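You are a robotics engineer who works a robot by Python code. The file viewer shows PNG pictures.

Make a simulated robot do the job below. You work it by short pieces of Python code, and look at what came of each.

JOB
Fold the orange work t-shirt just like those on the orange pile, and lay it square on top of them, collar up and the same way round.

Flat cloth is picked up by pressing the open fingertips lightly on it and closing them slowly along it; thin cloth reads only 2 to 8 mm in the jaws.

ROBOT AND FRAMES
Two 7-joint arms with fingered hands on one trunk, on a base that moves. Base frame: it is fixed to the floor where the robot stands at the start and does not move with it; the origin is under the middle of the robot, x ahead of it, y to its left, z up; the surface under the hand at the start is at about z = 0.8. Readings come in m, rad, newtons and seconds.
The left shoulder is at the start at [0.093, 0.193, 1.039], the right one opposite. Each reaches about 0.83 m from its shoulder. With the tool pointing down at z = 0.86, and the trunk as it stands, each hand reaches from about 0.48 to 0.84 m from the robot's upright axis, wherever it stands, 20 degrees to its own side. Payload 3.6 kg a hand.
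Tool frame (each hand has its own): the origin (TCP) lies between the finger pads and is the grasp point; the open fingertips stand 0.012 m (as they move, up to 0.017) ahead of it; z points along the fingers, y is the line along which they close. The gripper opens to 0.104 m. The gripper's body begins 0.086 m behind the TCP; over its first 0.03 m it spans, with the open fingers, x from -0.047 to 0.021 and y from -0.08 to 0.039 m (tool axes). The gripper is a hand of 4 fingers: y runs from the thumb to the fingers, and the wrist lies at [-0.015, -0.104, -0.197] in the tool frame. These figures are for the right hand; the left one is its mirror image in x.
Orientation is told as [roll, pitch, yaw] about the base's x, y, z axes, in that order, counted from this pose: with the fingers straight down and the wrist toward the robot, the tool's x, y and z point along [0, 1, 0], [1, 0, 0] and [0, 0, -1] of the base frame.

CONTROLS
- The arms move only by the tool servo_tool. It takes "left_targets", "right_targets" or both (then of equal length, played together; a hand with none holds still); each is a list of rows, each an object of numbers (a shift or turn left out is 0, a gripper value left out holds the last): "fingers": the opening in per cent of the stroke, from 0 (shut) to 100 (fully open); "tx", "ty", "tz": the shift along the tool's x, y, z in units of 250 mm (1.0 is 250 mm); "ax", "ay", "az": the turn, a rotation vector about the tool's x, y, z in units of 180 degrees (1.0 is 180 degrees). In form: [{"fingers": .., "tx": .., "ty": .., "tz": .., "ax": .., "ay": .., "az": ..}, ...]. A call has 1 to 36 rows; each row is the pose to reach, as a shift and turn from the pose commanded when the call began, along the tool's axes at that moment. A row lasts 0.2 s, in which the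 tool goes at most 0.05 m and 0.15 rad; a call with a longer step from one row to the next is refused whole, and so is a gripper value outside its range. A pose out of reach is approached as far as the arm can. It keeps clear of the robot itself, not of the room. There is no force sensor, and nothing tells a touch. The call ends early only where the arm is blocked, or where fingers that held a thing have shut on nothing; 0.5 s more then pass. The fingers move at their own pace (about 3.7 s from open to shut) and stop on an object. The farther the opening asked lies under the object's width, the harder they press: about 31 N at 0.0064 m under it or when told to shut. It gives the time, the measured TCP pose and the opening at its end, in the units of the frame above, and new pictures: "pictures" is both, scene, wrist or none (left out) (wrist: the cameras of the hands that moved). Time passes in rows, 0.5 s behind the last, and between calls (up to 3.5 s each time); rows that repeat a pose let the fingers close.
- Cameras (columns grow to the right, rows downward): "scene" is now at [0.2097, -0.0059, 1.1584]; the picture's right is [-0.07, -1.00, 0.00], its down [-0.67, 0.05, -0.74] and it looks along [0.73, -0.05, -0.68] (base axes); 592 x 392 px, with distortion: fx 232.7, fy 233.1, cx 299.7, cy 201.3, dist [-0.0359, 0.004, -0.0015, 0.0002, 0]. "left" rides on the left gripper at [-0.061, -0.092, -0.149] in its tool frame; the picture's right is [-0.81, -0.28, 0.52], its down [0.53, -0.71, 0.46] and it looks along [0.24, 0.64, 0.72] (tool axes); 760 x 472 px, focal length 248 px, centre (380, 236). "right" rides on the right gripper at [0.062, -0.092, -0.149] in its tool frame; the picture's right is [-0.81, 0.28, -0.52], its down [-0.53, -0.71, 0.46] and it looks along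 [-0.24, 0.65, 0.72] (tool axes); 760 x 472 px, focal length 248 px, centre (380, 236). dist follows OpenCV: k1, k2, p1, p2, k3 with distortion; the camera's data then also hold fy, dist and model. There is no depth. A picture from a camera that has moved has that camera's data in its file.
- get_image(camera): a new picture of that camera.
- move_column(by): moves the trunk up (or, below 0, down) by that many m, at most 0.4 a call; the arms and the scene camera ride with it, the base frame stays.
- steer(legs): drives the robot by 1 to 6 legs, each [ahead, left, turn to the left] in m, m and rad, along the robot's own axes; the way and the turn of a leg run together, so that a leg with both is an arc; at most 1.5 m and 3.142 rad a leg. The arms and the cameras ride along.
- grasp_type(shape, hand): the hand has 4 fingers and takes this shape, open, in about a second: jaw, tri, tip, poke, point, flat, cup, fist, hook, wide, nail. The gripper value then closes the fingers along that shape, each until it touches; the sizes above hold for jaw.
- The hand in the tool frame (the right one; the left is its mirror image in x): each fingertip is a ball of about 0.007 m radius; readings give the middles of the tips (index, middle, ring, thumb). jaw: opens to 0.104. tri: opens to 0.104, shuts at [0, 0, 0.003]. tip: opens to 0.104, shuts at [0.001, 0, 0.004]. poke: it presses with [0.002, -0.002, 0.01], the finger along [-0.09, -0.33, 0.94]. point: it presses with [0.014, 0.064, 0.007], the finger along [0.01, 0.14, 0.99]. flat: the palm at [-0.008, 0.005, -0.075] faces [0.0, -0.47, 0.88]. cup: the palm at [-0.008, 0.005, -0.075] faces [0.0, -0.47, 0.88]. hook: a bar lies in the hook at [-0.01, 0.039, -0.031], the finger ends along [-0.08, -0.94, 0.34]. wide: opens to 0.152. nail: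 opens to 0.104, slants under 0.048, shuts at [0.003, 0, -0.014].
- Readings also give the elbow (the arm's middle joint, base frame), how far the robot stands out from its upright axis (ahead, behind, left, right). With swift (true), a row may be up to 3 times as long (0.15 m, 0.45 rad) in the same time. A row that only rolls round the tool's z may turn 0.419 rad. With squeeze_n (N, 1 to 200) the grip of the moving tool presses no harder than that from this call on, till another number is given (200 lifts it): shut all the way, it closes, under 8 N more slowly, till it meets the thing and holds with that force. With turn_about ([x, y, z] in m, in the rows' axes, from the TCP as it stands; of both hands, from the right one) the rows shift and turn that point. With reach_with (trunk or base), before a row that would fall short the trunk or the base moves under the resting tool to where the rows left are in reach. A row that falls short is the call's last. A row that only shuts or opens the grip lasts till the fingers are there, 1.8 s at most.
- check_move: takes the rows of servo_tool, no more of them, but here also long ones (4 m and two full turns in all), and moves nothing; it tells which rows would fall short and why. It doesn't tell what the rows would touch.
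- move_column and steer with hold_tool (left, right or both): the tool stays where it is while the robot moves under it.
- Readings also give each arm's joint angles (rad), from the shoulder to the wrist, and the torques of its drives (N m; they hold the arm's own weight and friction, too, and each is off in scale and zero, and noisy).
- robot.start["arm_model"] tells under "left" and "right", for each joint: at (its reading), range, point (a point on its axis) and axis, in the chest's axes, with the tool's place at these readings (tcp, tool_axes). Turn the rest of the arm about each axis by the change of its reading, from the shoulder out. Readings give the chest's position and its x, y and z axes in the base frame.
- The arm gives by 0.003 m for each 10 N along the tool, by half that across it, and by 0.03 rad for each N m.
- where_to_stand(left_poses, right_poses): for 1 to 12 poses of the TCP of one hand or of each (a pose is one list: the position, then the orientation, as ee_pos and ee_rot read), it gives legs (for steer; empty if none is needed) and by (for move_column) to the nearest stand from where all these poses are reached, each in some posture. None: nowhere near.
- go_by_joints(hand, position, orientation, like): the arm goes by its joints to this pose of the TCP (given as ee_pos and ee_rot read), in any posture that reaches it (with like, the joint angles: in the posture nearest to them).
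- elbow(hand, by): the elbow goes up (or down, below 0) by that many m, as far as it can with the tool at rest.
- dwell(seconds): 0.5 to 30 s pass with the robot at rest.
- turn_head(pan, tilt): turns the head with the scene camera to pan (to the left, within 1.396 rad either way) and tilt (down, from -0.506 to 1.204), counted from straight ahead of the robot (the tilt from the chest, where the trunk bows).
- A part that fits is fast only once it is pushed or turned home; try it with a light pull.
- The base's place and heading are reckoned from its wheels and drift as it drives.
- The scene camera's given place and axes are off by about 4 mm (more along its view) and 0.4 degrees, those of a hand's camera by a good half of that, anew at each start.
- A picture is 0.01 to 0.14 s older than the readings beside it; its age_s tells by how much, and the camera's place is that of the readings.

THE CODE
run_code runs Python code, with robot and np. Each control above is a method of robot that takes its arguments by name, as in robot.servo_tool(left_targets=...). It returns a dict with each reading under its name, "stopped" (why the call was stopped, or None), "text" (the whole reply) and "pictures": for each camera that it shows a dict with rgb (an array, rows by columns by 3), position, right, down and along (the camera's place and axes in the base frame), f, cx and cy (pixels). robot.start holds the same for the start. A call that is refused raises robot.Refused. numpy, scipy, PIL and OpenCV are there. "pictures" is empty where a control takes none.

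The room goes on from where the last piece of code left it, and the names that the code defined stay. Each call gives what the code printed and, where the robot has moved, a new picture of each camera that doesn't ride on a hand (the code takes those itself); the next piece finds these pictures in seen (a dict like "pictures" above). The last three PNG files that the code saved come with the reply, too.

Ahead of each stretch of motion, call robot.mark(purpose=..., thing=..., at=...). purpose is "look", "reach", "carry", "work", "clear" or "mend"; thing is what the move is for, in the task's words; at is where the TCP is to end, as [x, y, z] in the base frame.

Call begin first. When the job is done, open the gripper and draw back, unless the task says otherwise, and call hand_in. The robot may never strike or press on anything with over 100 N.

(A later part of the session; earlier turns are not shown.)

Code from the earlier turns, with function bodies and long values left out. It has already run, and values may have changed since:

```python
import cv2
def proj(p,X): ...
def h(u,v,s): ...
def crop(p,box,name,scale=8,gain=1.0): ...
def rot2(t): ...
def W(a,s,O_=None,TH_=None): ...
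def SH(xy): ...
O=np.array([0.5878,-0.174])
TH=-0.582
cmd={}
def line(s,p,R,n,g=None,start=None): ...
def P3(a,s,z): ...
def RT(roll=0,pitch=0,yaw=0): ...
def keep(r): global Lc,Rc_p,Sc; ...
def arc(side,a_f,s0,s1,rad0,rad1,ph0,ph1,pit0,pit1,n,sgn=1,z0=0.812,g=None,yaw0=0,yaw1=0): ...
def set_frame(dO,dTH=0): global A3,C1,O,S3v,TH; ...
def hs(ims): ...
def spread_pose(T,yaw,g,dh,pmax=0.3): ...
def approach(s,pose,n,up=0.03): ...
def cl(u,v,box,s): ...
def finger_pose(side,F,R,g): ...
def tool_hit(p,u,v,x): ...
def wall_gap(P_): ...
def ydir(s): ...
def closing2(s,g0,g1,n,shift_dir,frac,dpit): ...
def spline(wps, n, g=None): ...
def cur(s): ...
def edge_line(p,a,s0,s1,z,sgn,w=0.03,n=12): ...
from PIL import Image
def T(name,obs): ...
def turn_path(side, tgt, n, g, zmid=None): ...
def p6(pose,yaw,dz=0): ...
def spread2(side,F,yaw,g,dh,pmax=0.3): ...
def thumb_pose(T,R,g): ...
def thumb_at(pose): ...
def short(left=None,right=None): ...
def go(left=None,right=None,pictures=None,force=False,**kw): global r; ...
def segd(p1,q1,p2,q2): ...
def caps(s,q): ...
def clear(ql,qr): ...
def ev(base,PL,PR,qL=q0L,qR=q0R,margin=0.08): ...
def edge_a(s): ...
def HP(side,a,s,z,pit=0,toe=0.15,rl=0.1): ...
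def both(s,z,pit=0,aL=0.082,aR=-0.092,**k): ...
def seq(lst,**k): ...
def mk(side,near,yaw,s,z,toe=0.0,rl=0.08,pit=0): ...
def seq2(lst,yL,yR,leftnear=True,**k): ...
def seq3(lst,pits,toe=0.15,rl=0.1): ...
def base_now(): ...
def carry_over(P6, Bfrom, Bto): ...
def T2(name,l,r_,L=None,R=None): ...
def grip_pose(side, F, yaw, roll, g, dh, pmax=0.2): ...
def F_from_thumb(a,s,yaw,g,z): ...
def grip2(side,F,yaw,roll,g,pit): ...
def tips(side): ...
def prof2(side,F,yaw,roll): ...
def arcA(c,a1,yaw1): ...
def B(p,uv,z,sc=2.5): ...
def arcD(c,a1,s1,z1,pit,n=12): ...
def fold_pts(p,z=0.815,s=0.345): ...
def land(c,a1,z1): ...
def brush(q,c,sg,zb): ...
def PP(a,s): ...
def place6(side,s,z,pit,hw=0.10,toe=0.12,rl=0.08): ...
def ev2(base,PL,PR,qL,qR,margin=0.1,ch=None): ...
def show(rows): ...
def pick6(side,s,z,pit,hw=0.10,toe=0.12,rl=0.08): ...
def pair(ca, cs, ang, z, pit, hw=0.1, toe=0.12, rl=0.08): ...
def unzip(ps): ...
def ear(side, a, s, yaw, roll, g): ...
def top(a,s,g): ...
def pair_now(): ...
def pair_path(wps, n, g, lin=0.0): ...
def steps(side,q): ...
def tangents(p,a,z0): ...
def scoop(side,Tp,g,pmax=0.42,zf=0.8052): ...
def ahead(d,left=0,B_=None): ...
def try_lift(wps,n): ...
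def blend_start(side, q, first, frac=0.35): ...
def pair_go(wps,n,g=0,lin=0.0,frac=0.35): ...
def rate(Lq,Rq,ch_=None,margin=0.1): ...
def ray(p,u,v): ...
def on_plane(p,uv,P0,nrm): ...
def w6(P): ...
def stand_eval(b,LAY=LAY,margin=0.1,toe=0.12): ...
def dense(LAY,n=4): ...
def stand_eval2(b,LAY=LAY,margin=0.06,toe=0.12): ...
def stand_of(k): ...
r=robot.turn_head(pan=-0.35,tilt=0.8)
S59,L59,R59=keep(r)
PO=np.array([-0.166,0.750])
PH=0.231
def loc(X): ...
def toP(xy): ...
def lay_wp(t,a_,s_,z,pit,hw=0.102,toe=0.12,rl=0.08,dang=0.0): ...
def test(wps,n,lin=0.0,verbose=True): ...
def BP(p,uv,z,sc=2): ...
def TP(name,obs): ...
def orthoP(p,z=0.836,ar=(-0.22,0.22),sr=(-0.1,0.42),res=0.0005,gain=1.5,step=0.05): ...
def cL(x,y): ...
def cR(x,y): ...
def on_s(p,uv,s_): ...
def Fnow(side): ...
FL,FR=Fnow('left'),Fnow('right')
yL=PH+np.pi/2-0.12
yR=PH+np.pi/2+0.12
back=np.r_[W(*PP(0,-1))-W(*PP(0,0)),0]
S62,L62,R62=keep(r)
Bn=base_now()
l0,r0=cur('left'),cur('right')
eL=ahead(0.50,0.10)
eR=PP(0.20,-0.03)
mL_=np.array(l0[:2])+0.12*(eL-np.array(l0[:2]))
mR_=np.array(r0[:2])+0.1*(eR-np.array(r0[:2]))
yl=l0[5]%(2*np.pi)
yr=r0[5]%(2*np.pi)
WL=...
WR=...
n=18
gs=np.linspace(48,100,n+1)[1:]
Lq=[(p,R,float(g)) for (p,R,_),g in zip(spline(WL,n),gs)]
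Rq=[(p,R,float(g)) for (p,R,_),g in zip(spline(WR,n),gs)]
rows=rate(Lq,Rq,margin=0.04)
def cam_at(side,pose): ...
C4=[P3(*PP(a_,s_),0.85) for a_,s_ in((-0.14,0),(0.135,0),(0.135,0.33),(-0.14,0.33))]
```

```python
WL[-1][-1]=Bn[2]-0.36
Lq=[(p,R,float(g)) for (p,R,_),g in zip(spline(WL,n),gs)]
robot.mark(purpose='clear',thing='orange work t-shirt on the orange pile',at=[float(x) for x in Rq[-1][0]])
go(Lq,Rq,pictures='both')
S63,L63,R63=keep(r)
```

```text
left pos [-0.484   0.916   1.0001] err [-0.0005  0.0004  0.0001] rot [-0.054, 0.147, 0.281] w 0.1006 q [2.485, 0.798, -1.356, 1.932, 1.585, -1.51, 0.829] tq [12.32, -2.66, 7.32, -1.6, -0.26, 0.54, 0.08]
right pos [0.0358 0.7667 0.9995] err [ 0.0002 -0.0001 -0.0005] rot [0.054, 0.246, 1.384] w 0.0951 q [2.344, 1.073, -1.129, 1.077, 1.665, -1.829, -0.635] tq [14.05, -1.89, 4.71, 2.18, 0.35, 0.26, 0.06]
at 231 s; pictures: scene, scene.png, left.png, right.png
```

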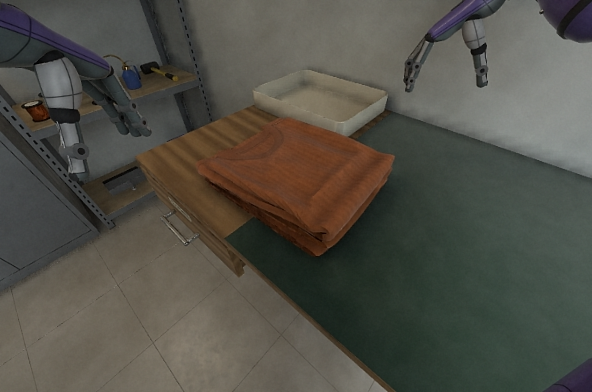

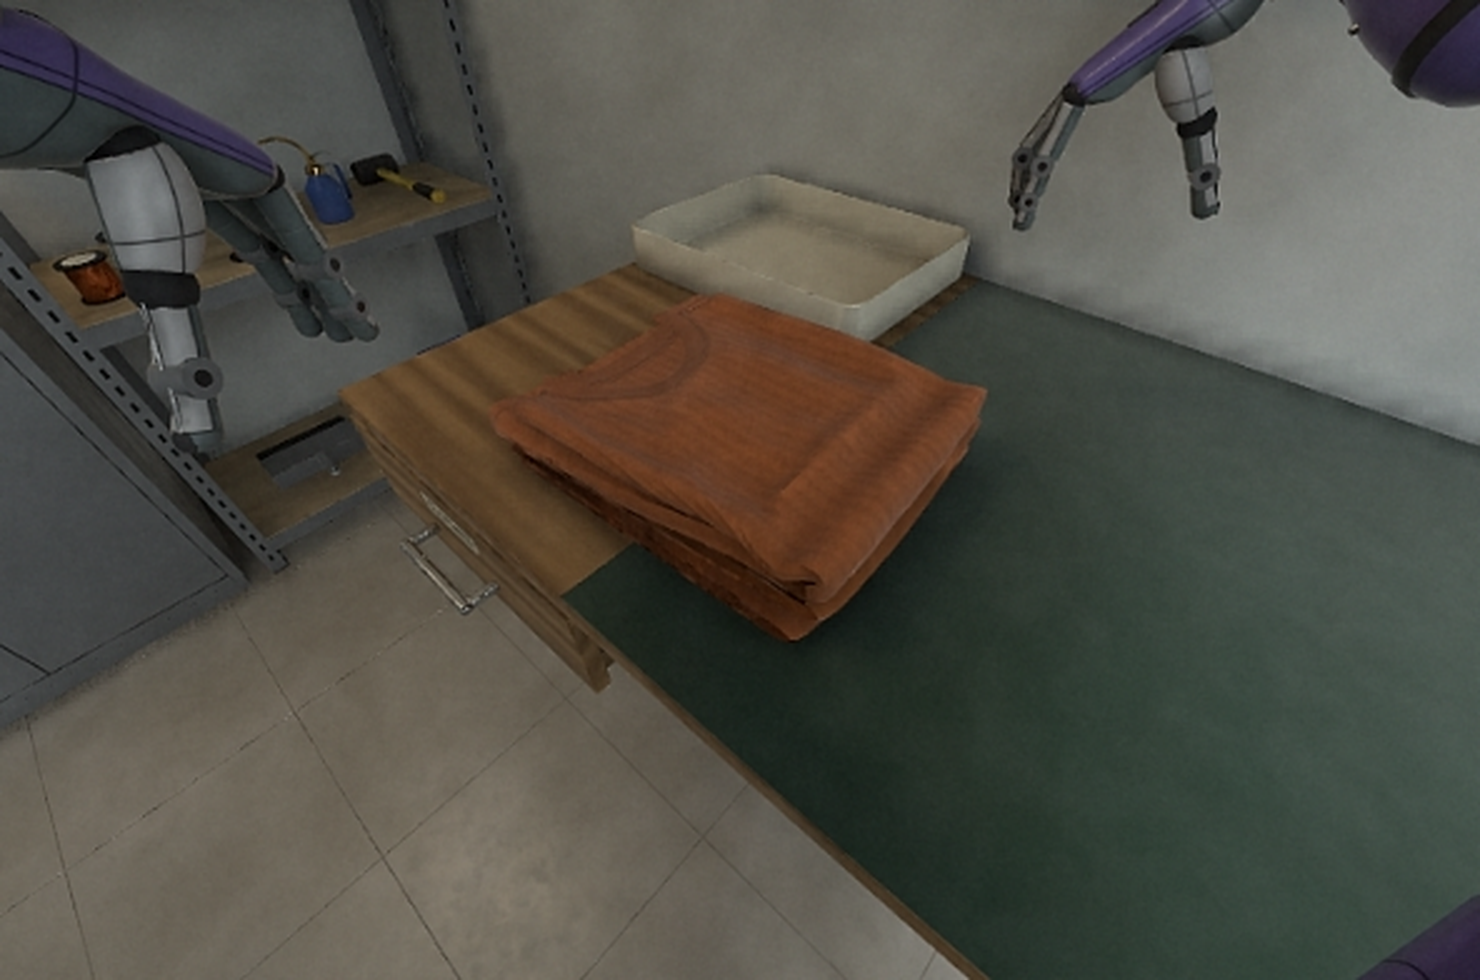

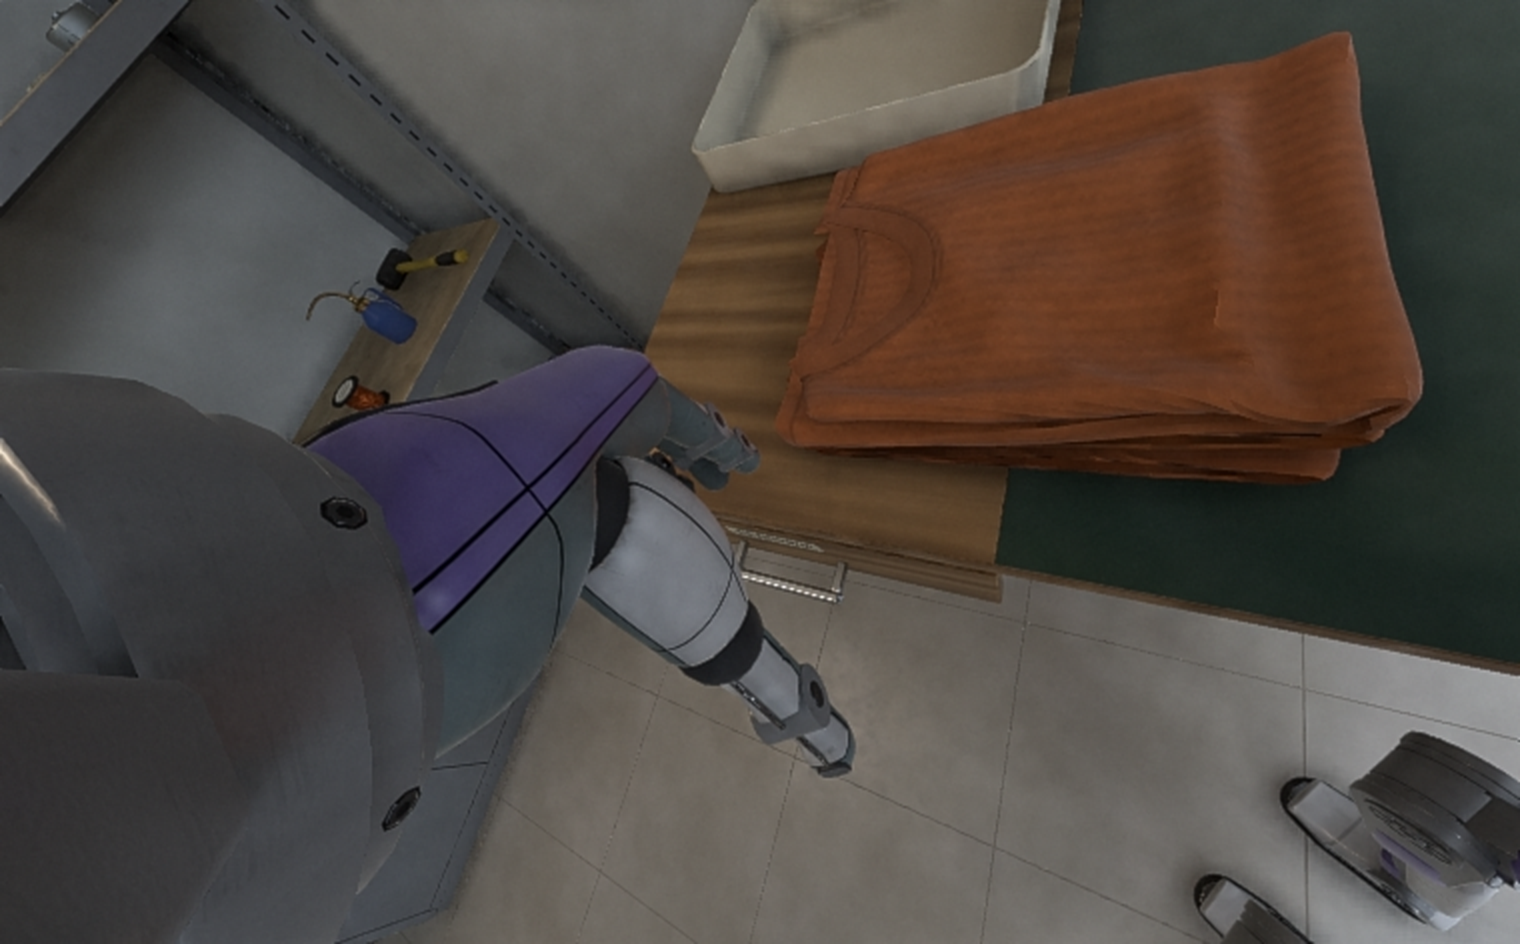

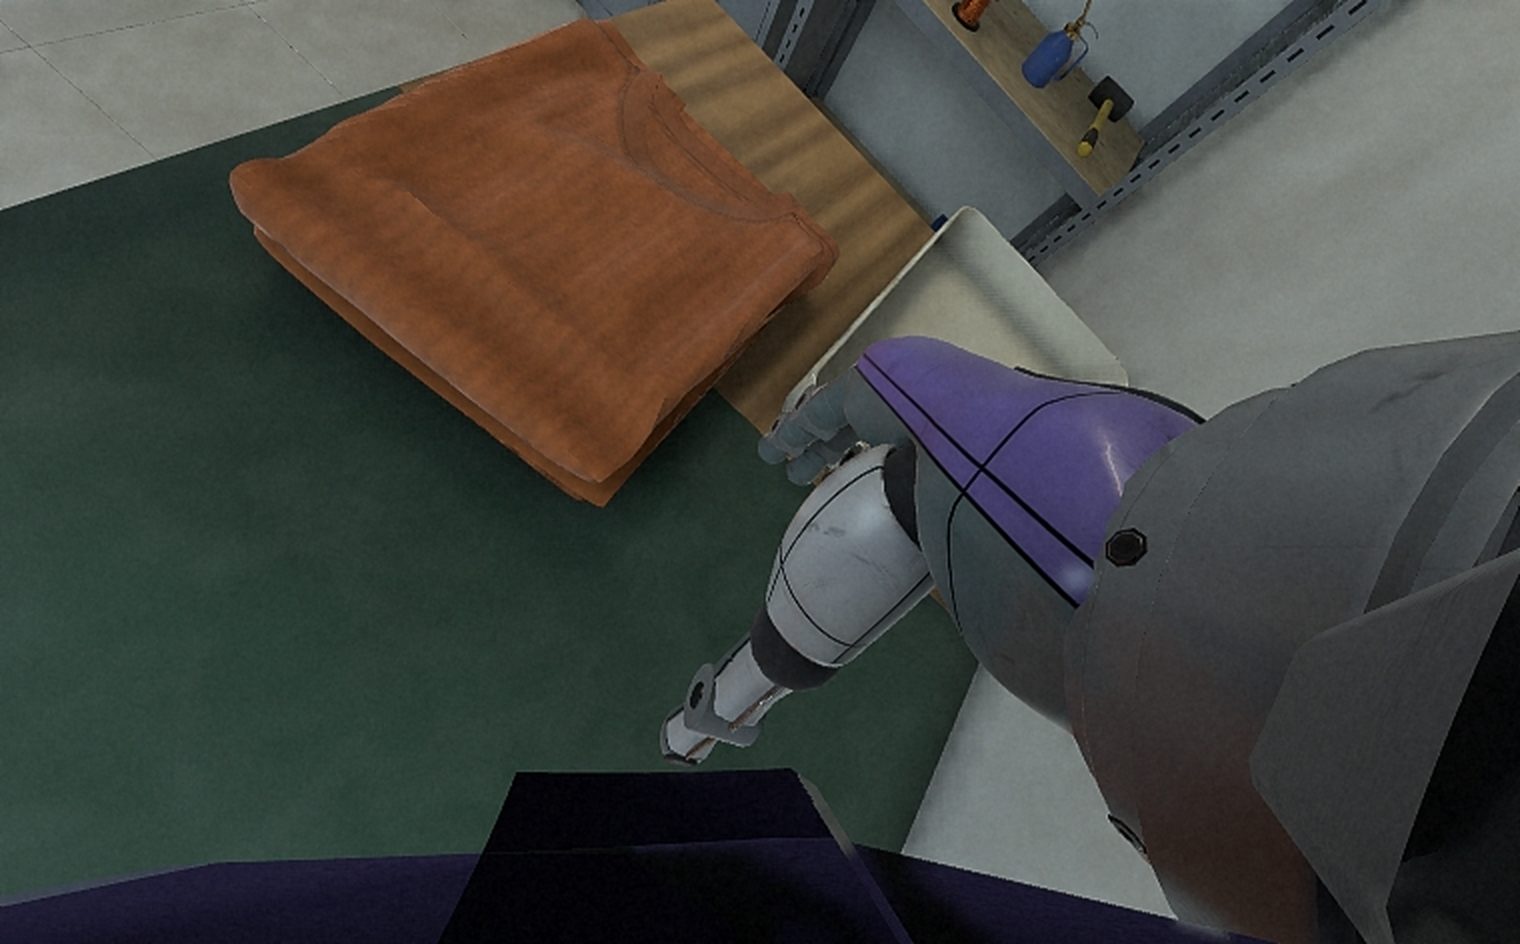

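```python
TP('fold far',[(L63,1347,33,2),(R63,600,481,2),(S63,987,389,2.5)])
TP('fold near top',[(L63,1412,398,2),(R63,236,168,2),(S63,818,578,2.5)])
TP('hem near corner',[(L63,779,428,2),(R63,603,20,2),(S63,492,408,2.5)])
TP('hem far corner',[(L63,838,172,2),(R63,836,252,2),(S63,699,296,2.5)])
TP('shoulder near',[(L63,809,416,2),(R63,588,20,2)])
TP('shoulder far',[(L63,867,157,2),(R63,826,250,2)])
TP('neck far',[(L63,816,232,2),(R63,790,195,2)])
TP('collar front',[(L63,943,258,2),(R63,655,183,2)])
TP('pile top near fold',[(L63,1380,437,2),(R63,254,231,2),(S63,822,620,2.5)])
TP('pile low near fold',[(L63,1332,477,2),(S63,795,640,2.5)])
Image.fromarray(np.hstack([orthoP(L63,z=0.853,res=0.0008,gain=1.8),orthoP(R63,z=0.853,res=0.0008,gain=1.8),orthoP(S63,z=0.853,res=0.0008,gain=1.8)])).save('c1.png')
crop(L63,(380,5,730,255),'c2.png',4.4,1.8)
a=np.asarray(S59['rgb'])[60:270,170:420];b=np.asarray(S63['rgb'])[60:270,170:420]
Image.fromarray(np.clip(np.hstack([a,b])*1.7,0,255).astype(np.uint8)).resize((1600,672),Image.BICUBIC).save('c3.png')
```

```text
fold far [ 0.1235 -0.0001  0.8667] [0.0034 0.0017 0.004 ]
fold near top [-0.1322  0.0073  0.8726] [0.0015 0.0008 0.0016]
hem near corner [-0.1428  0.3221  0.8596] [0.0032 0.0026 0.0046]
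hem far corner [0.1364 0.3315 0.8449] [0.0007 0.0051 0.0052]
shoulder near [-0.1392  0.2963  0.8659] [0.0003 0.0003]
shoulder far [0.1295 0.2993 0.8574] [0.0005 0.0005]
neck far [0.0675 0.3421 0.8412] [0.0003 0.0003]
collar front [-0.0045  0.2182  0.8599] [0.0006 0.0006]
pile top near fold [-0.1318 -0.0008  0.8321] [0.0012 0.0028 0.0031]
pile low near fold [-0.1476  0.012   0.8179] [0.0022 0.0022]
at 231 s; pictures: c1.png, c2.png, c3.png
```

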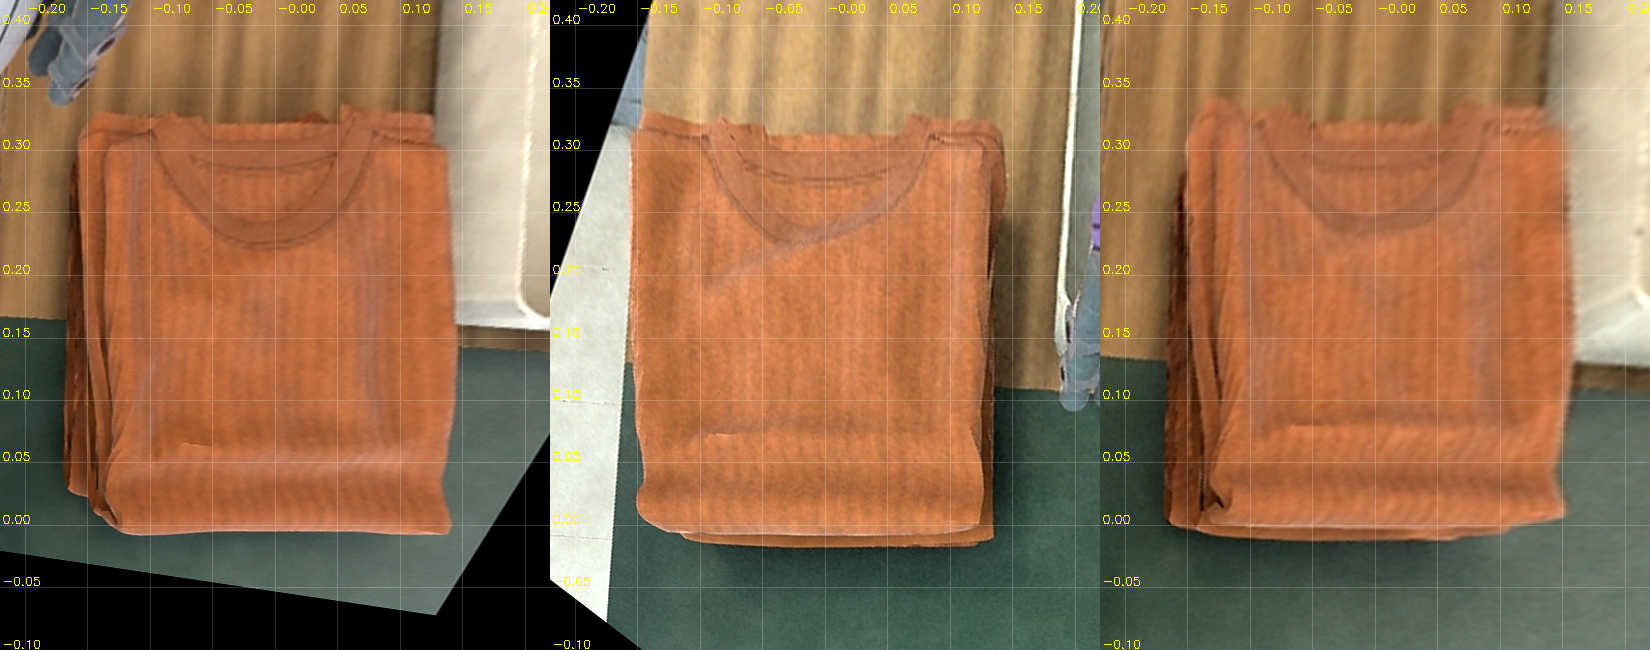

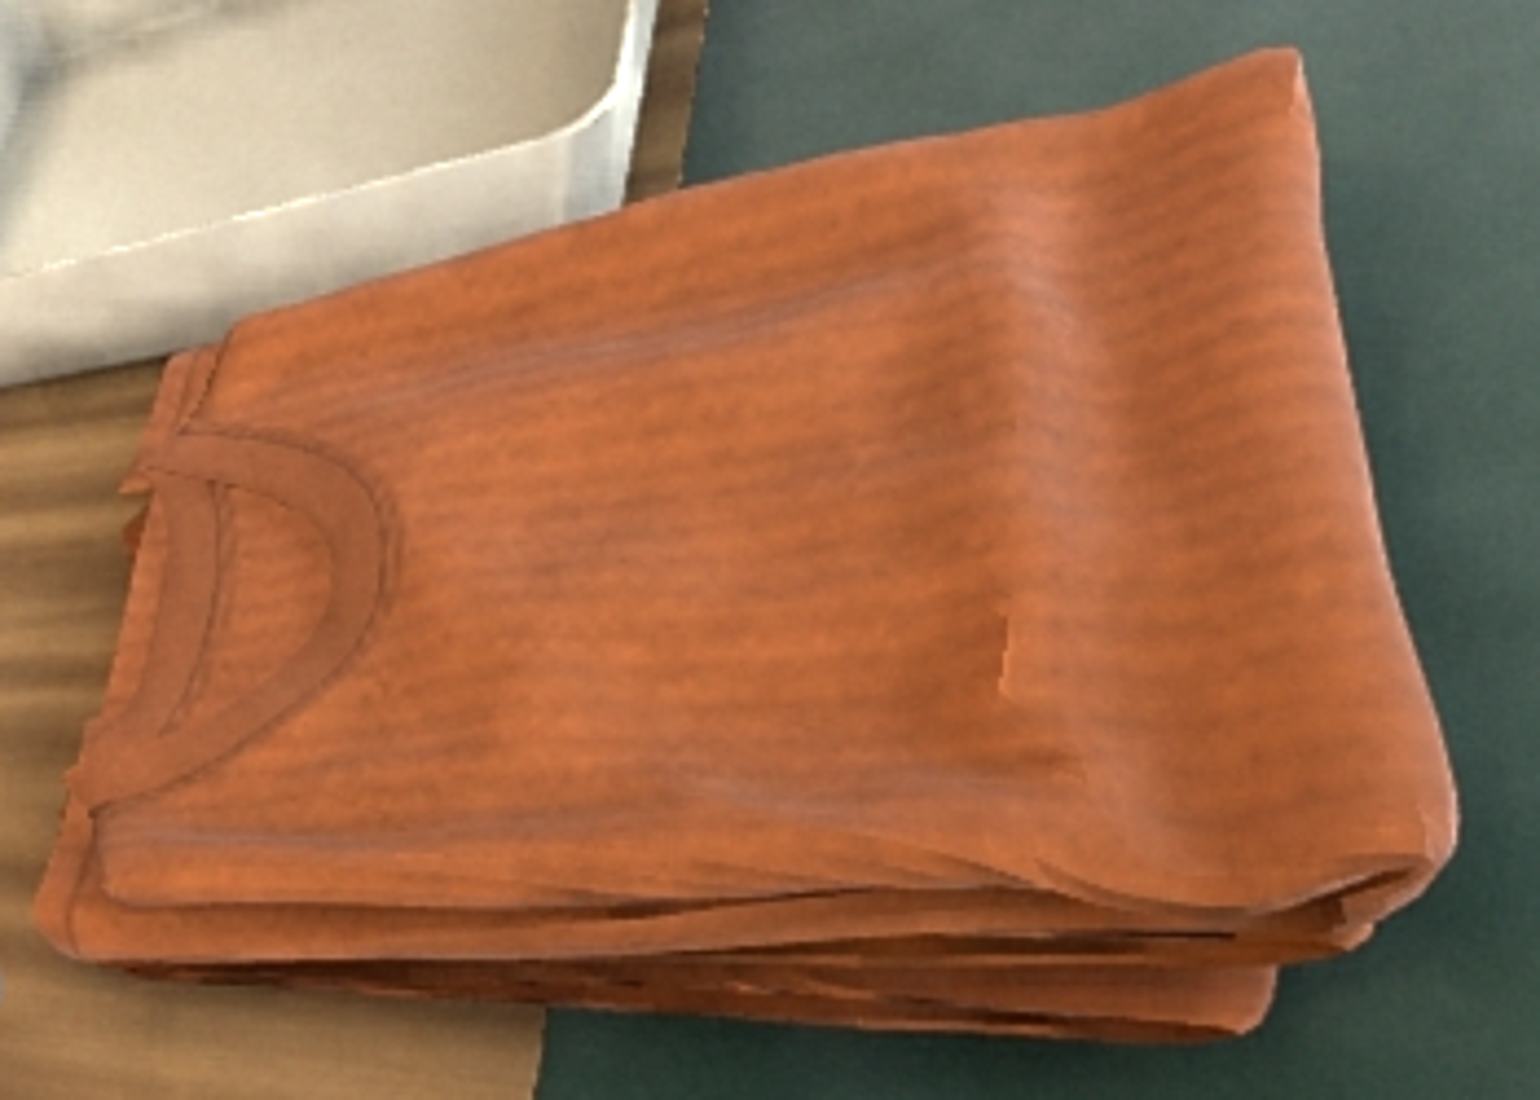

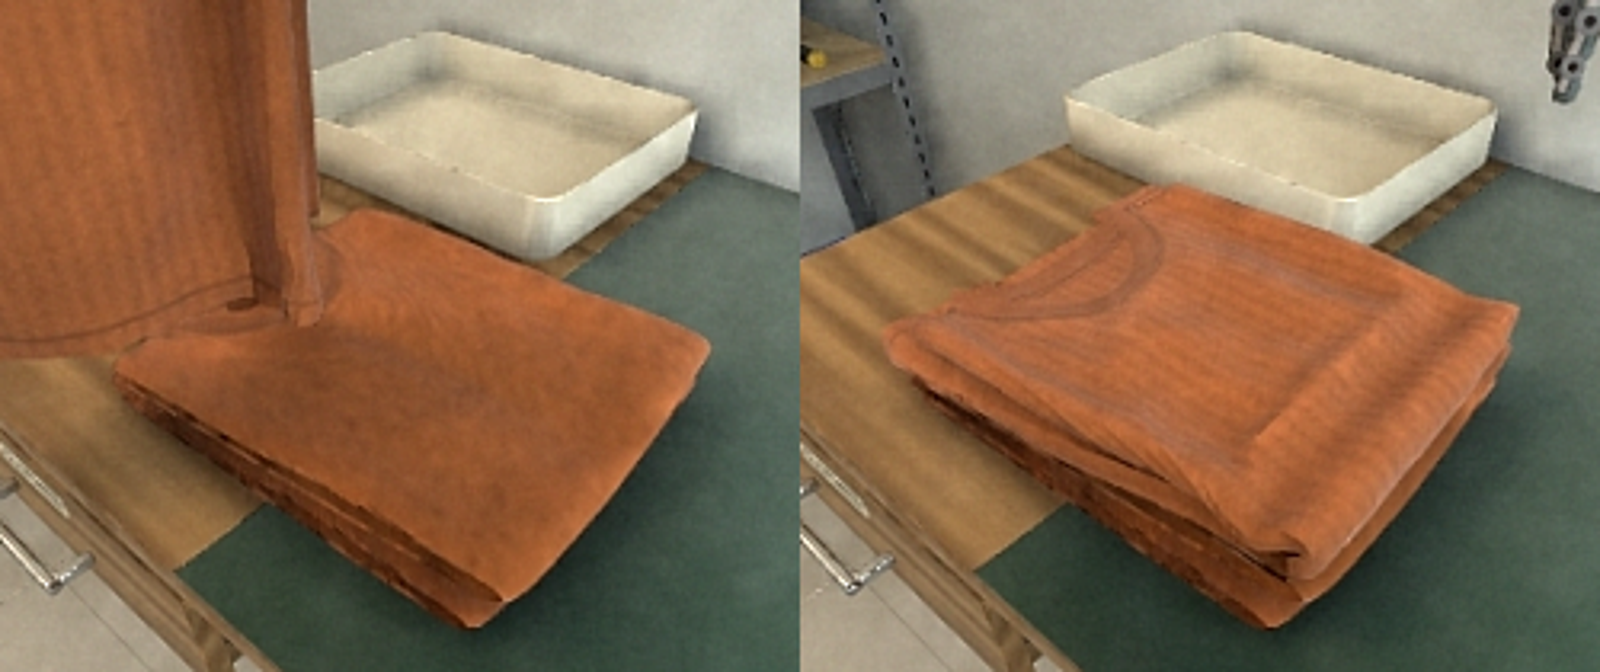

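```python
TP('ridge crease',[(L63,1216,322,2),(R63,412,197,2),(S63,783,490,2.5)])
def on_a(p,uv,a_,sc=2):
    X=on_plane(p,h(*uv,sc),P3(*PP(a_,0),0.85),np.r_[W(*PP(1,0))-W(*PP(0,0)),0]);return np.round([toP(SH(X))[1],X[2]],3).tolist()
# plane sweep on high-passed pictures
def samp(p,z,ar=(-0.15,0.15),sr=(-0.02,0.34),res=0.001):
    As=np.arange(ar[0],ar[1],res);Ss=np.arange(sr[1],sr[0],-res);A,S_=np.meshgrid(As,Ss)
    XY=O+(PO+np.stack([A.ravel(),S_.ravel()],1)@rot2(PH).T)@rot2(TH).T
    uv=proj(p,np.c_[XY,np.full(len(XY),z)]).astype(np.float32)
    g=np.log(np.asarray(p['rgb'])[:,:,0].astype(np.float32)+5)
    im=cv2.remap(g,uv[:,0].reshape(A.shape),uv[:,1].reshape(A.shape),cv2.INTER_CUBIC)
    return cv2.GaussianBlur(im,(0,0),2)-cv2.GaussianBlur(im,(0,0),9),As,Ss
zs=np.arange(0.835,0.895,0.002);prof=[]
for z in zs:
    ims=[samp(p,z)[0] for p in (L63,R63,S63)];_,As,Ss=samp(L63,z)
    m=(As>-0.09)&(As<0.09);k=lambda x:cv2.GaussianBlur(x[:,m].mean(1,keepdims=True),(0,0),6)[:,0]
    prof.append(sum(k(ims[i]*ims[j])/np.sqrt(k(ims[i]**2)*k(ims[j]**2)) for i,j in((0,1),(0,2),(1,2)))/3)
prof=np.array(prof)
for i in range(10,len(Ss),12): print('%.3f z %.3f ncc %.2f'%(Ss[i],zs[prof[:,i].argmax()],prof[:,i].max()))
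crop(R63,(105,0,435,260),'c1.png',4.4,1.8)
crop(S63,(185,105,405,265),'c2.png',6.5,1.8)
```

```text
ridge crease [-0.0798  0.0683  0.8663] [0.0018 0.0027 0.0036]
0.330 z 0.865 ncc 0.36
0.318 z 0.867 ncc 0.19
0.306 z 0.853 ncc 0.14
0.294 z 0.885 ncc 0.14
0.282 z 0.837 ncc 0.12
0.270 z 0.851 ncc 0.16
0.258 z 0.855 ncc 0.28
0.246 z 0.857 ncc 0.35
0.234 z 0.861 ncc 0.49
0.222 z 0.863 ncc 0.52
0.210 z 0.863 ncc 0.40
0.198 z 0.867 ncc 0.29
0.186 z 0.871 ncc 0.24
0.174 z 0.863 ncc 0.17
0.162 z 0.895 ncc 0.14
0.150 z 0.895 ncc 0.01
0.138 z 0.895 ncc 0.04
0.126 z 0.865 ncc 0.07
0.114 z 0.867 ncc 0.24
0.102 z 0.865 ncc 0.31
0.090 z 0.861 ncc 0.36
0.078 z 0.867 ncc 0.48
0.066 z 0.867 ncc 0.37
0.054 z 0.867 ncc 0.55
0.042 z 0.863 ncc 0.45
0.030 z 0.861 ncc 0.62
0.018 z 0.861 ncc 0.47
0.006 z 0.847 ncc 0.84
-0.006 z 0.843 ncc 0.58
-0.018 z 0.841 ncc 0.74
at 231 s; pictures: c1.png, c2.png
```

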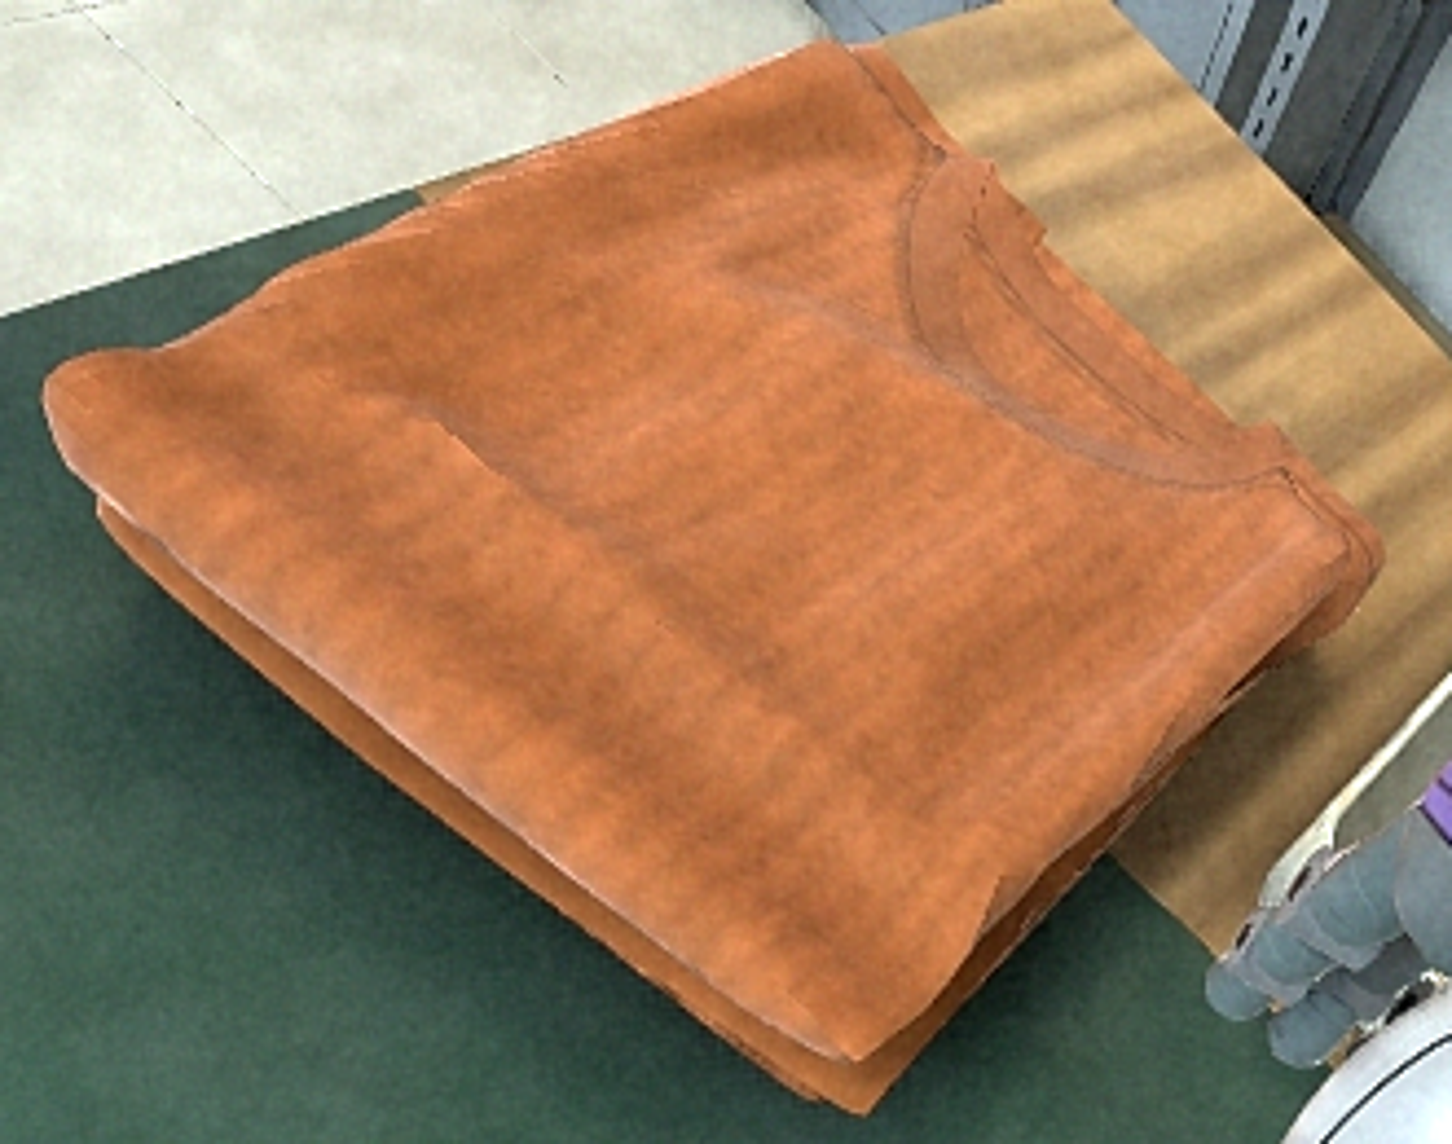

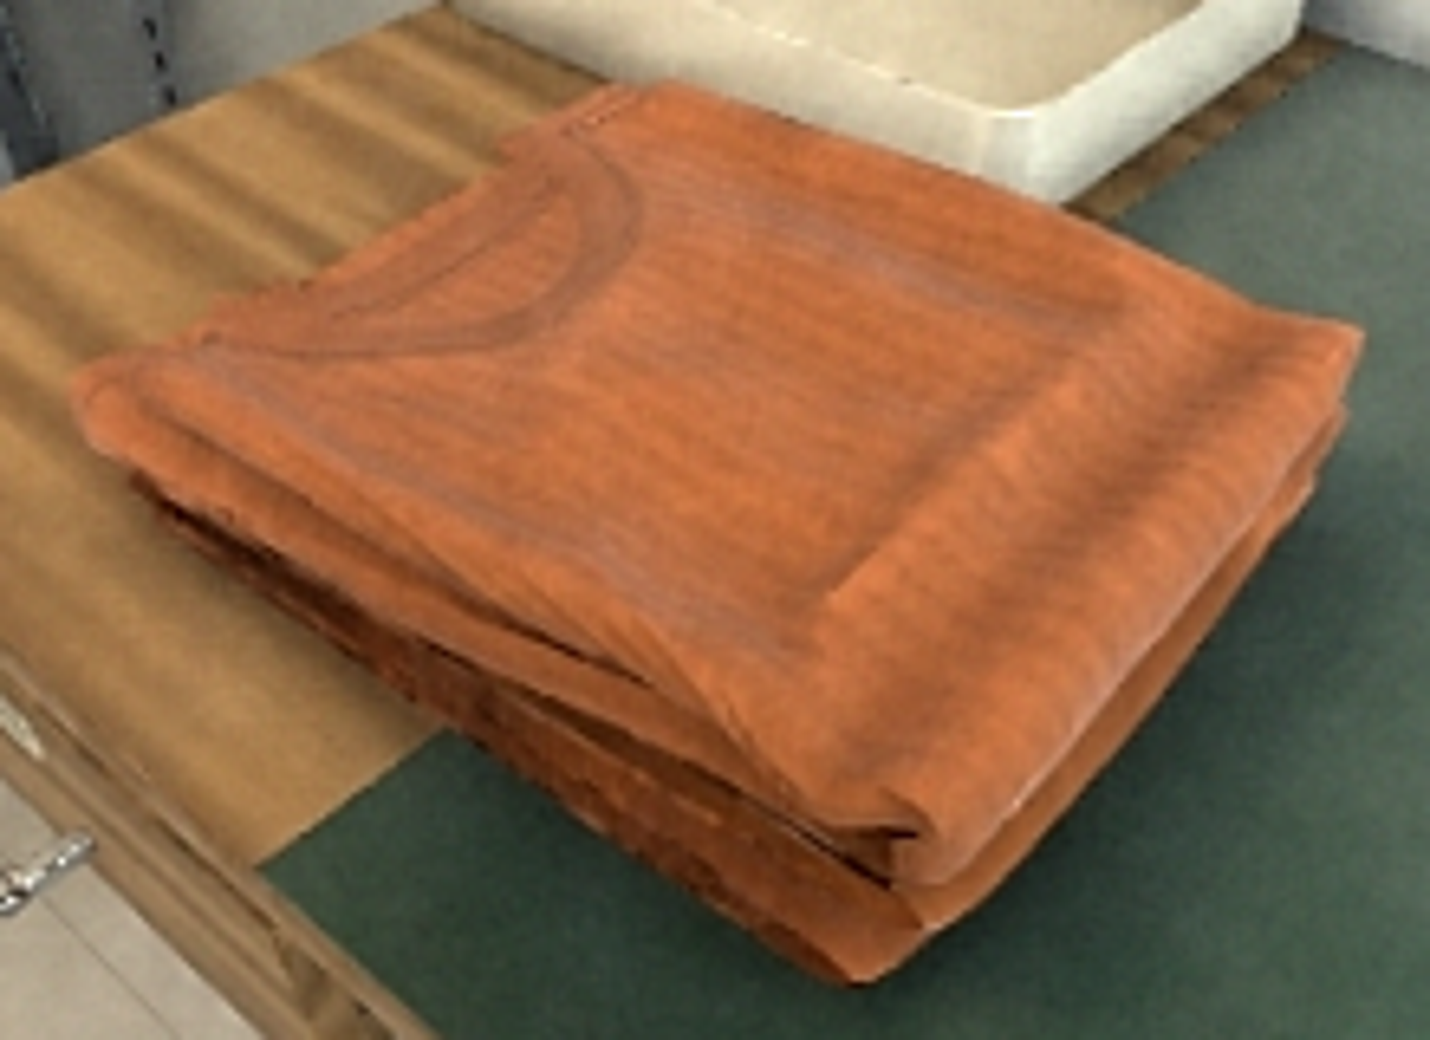

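Request:
hand_in()

```text
Handed in.
```

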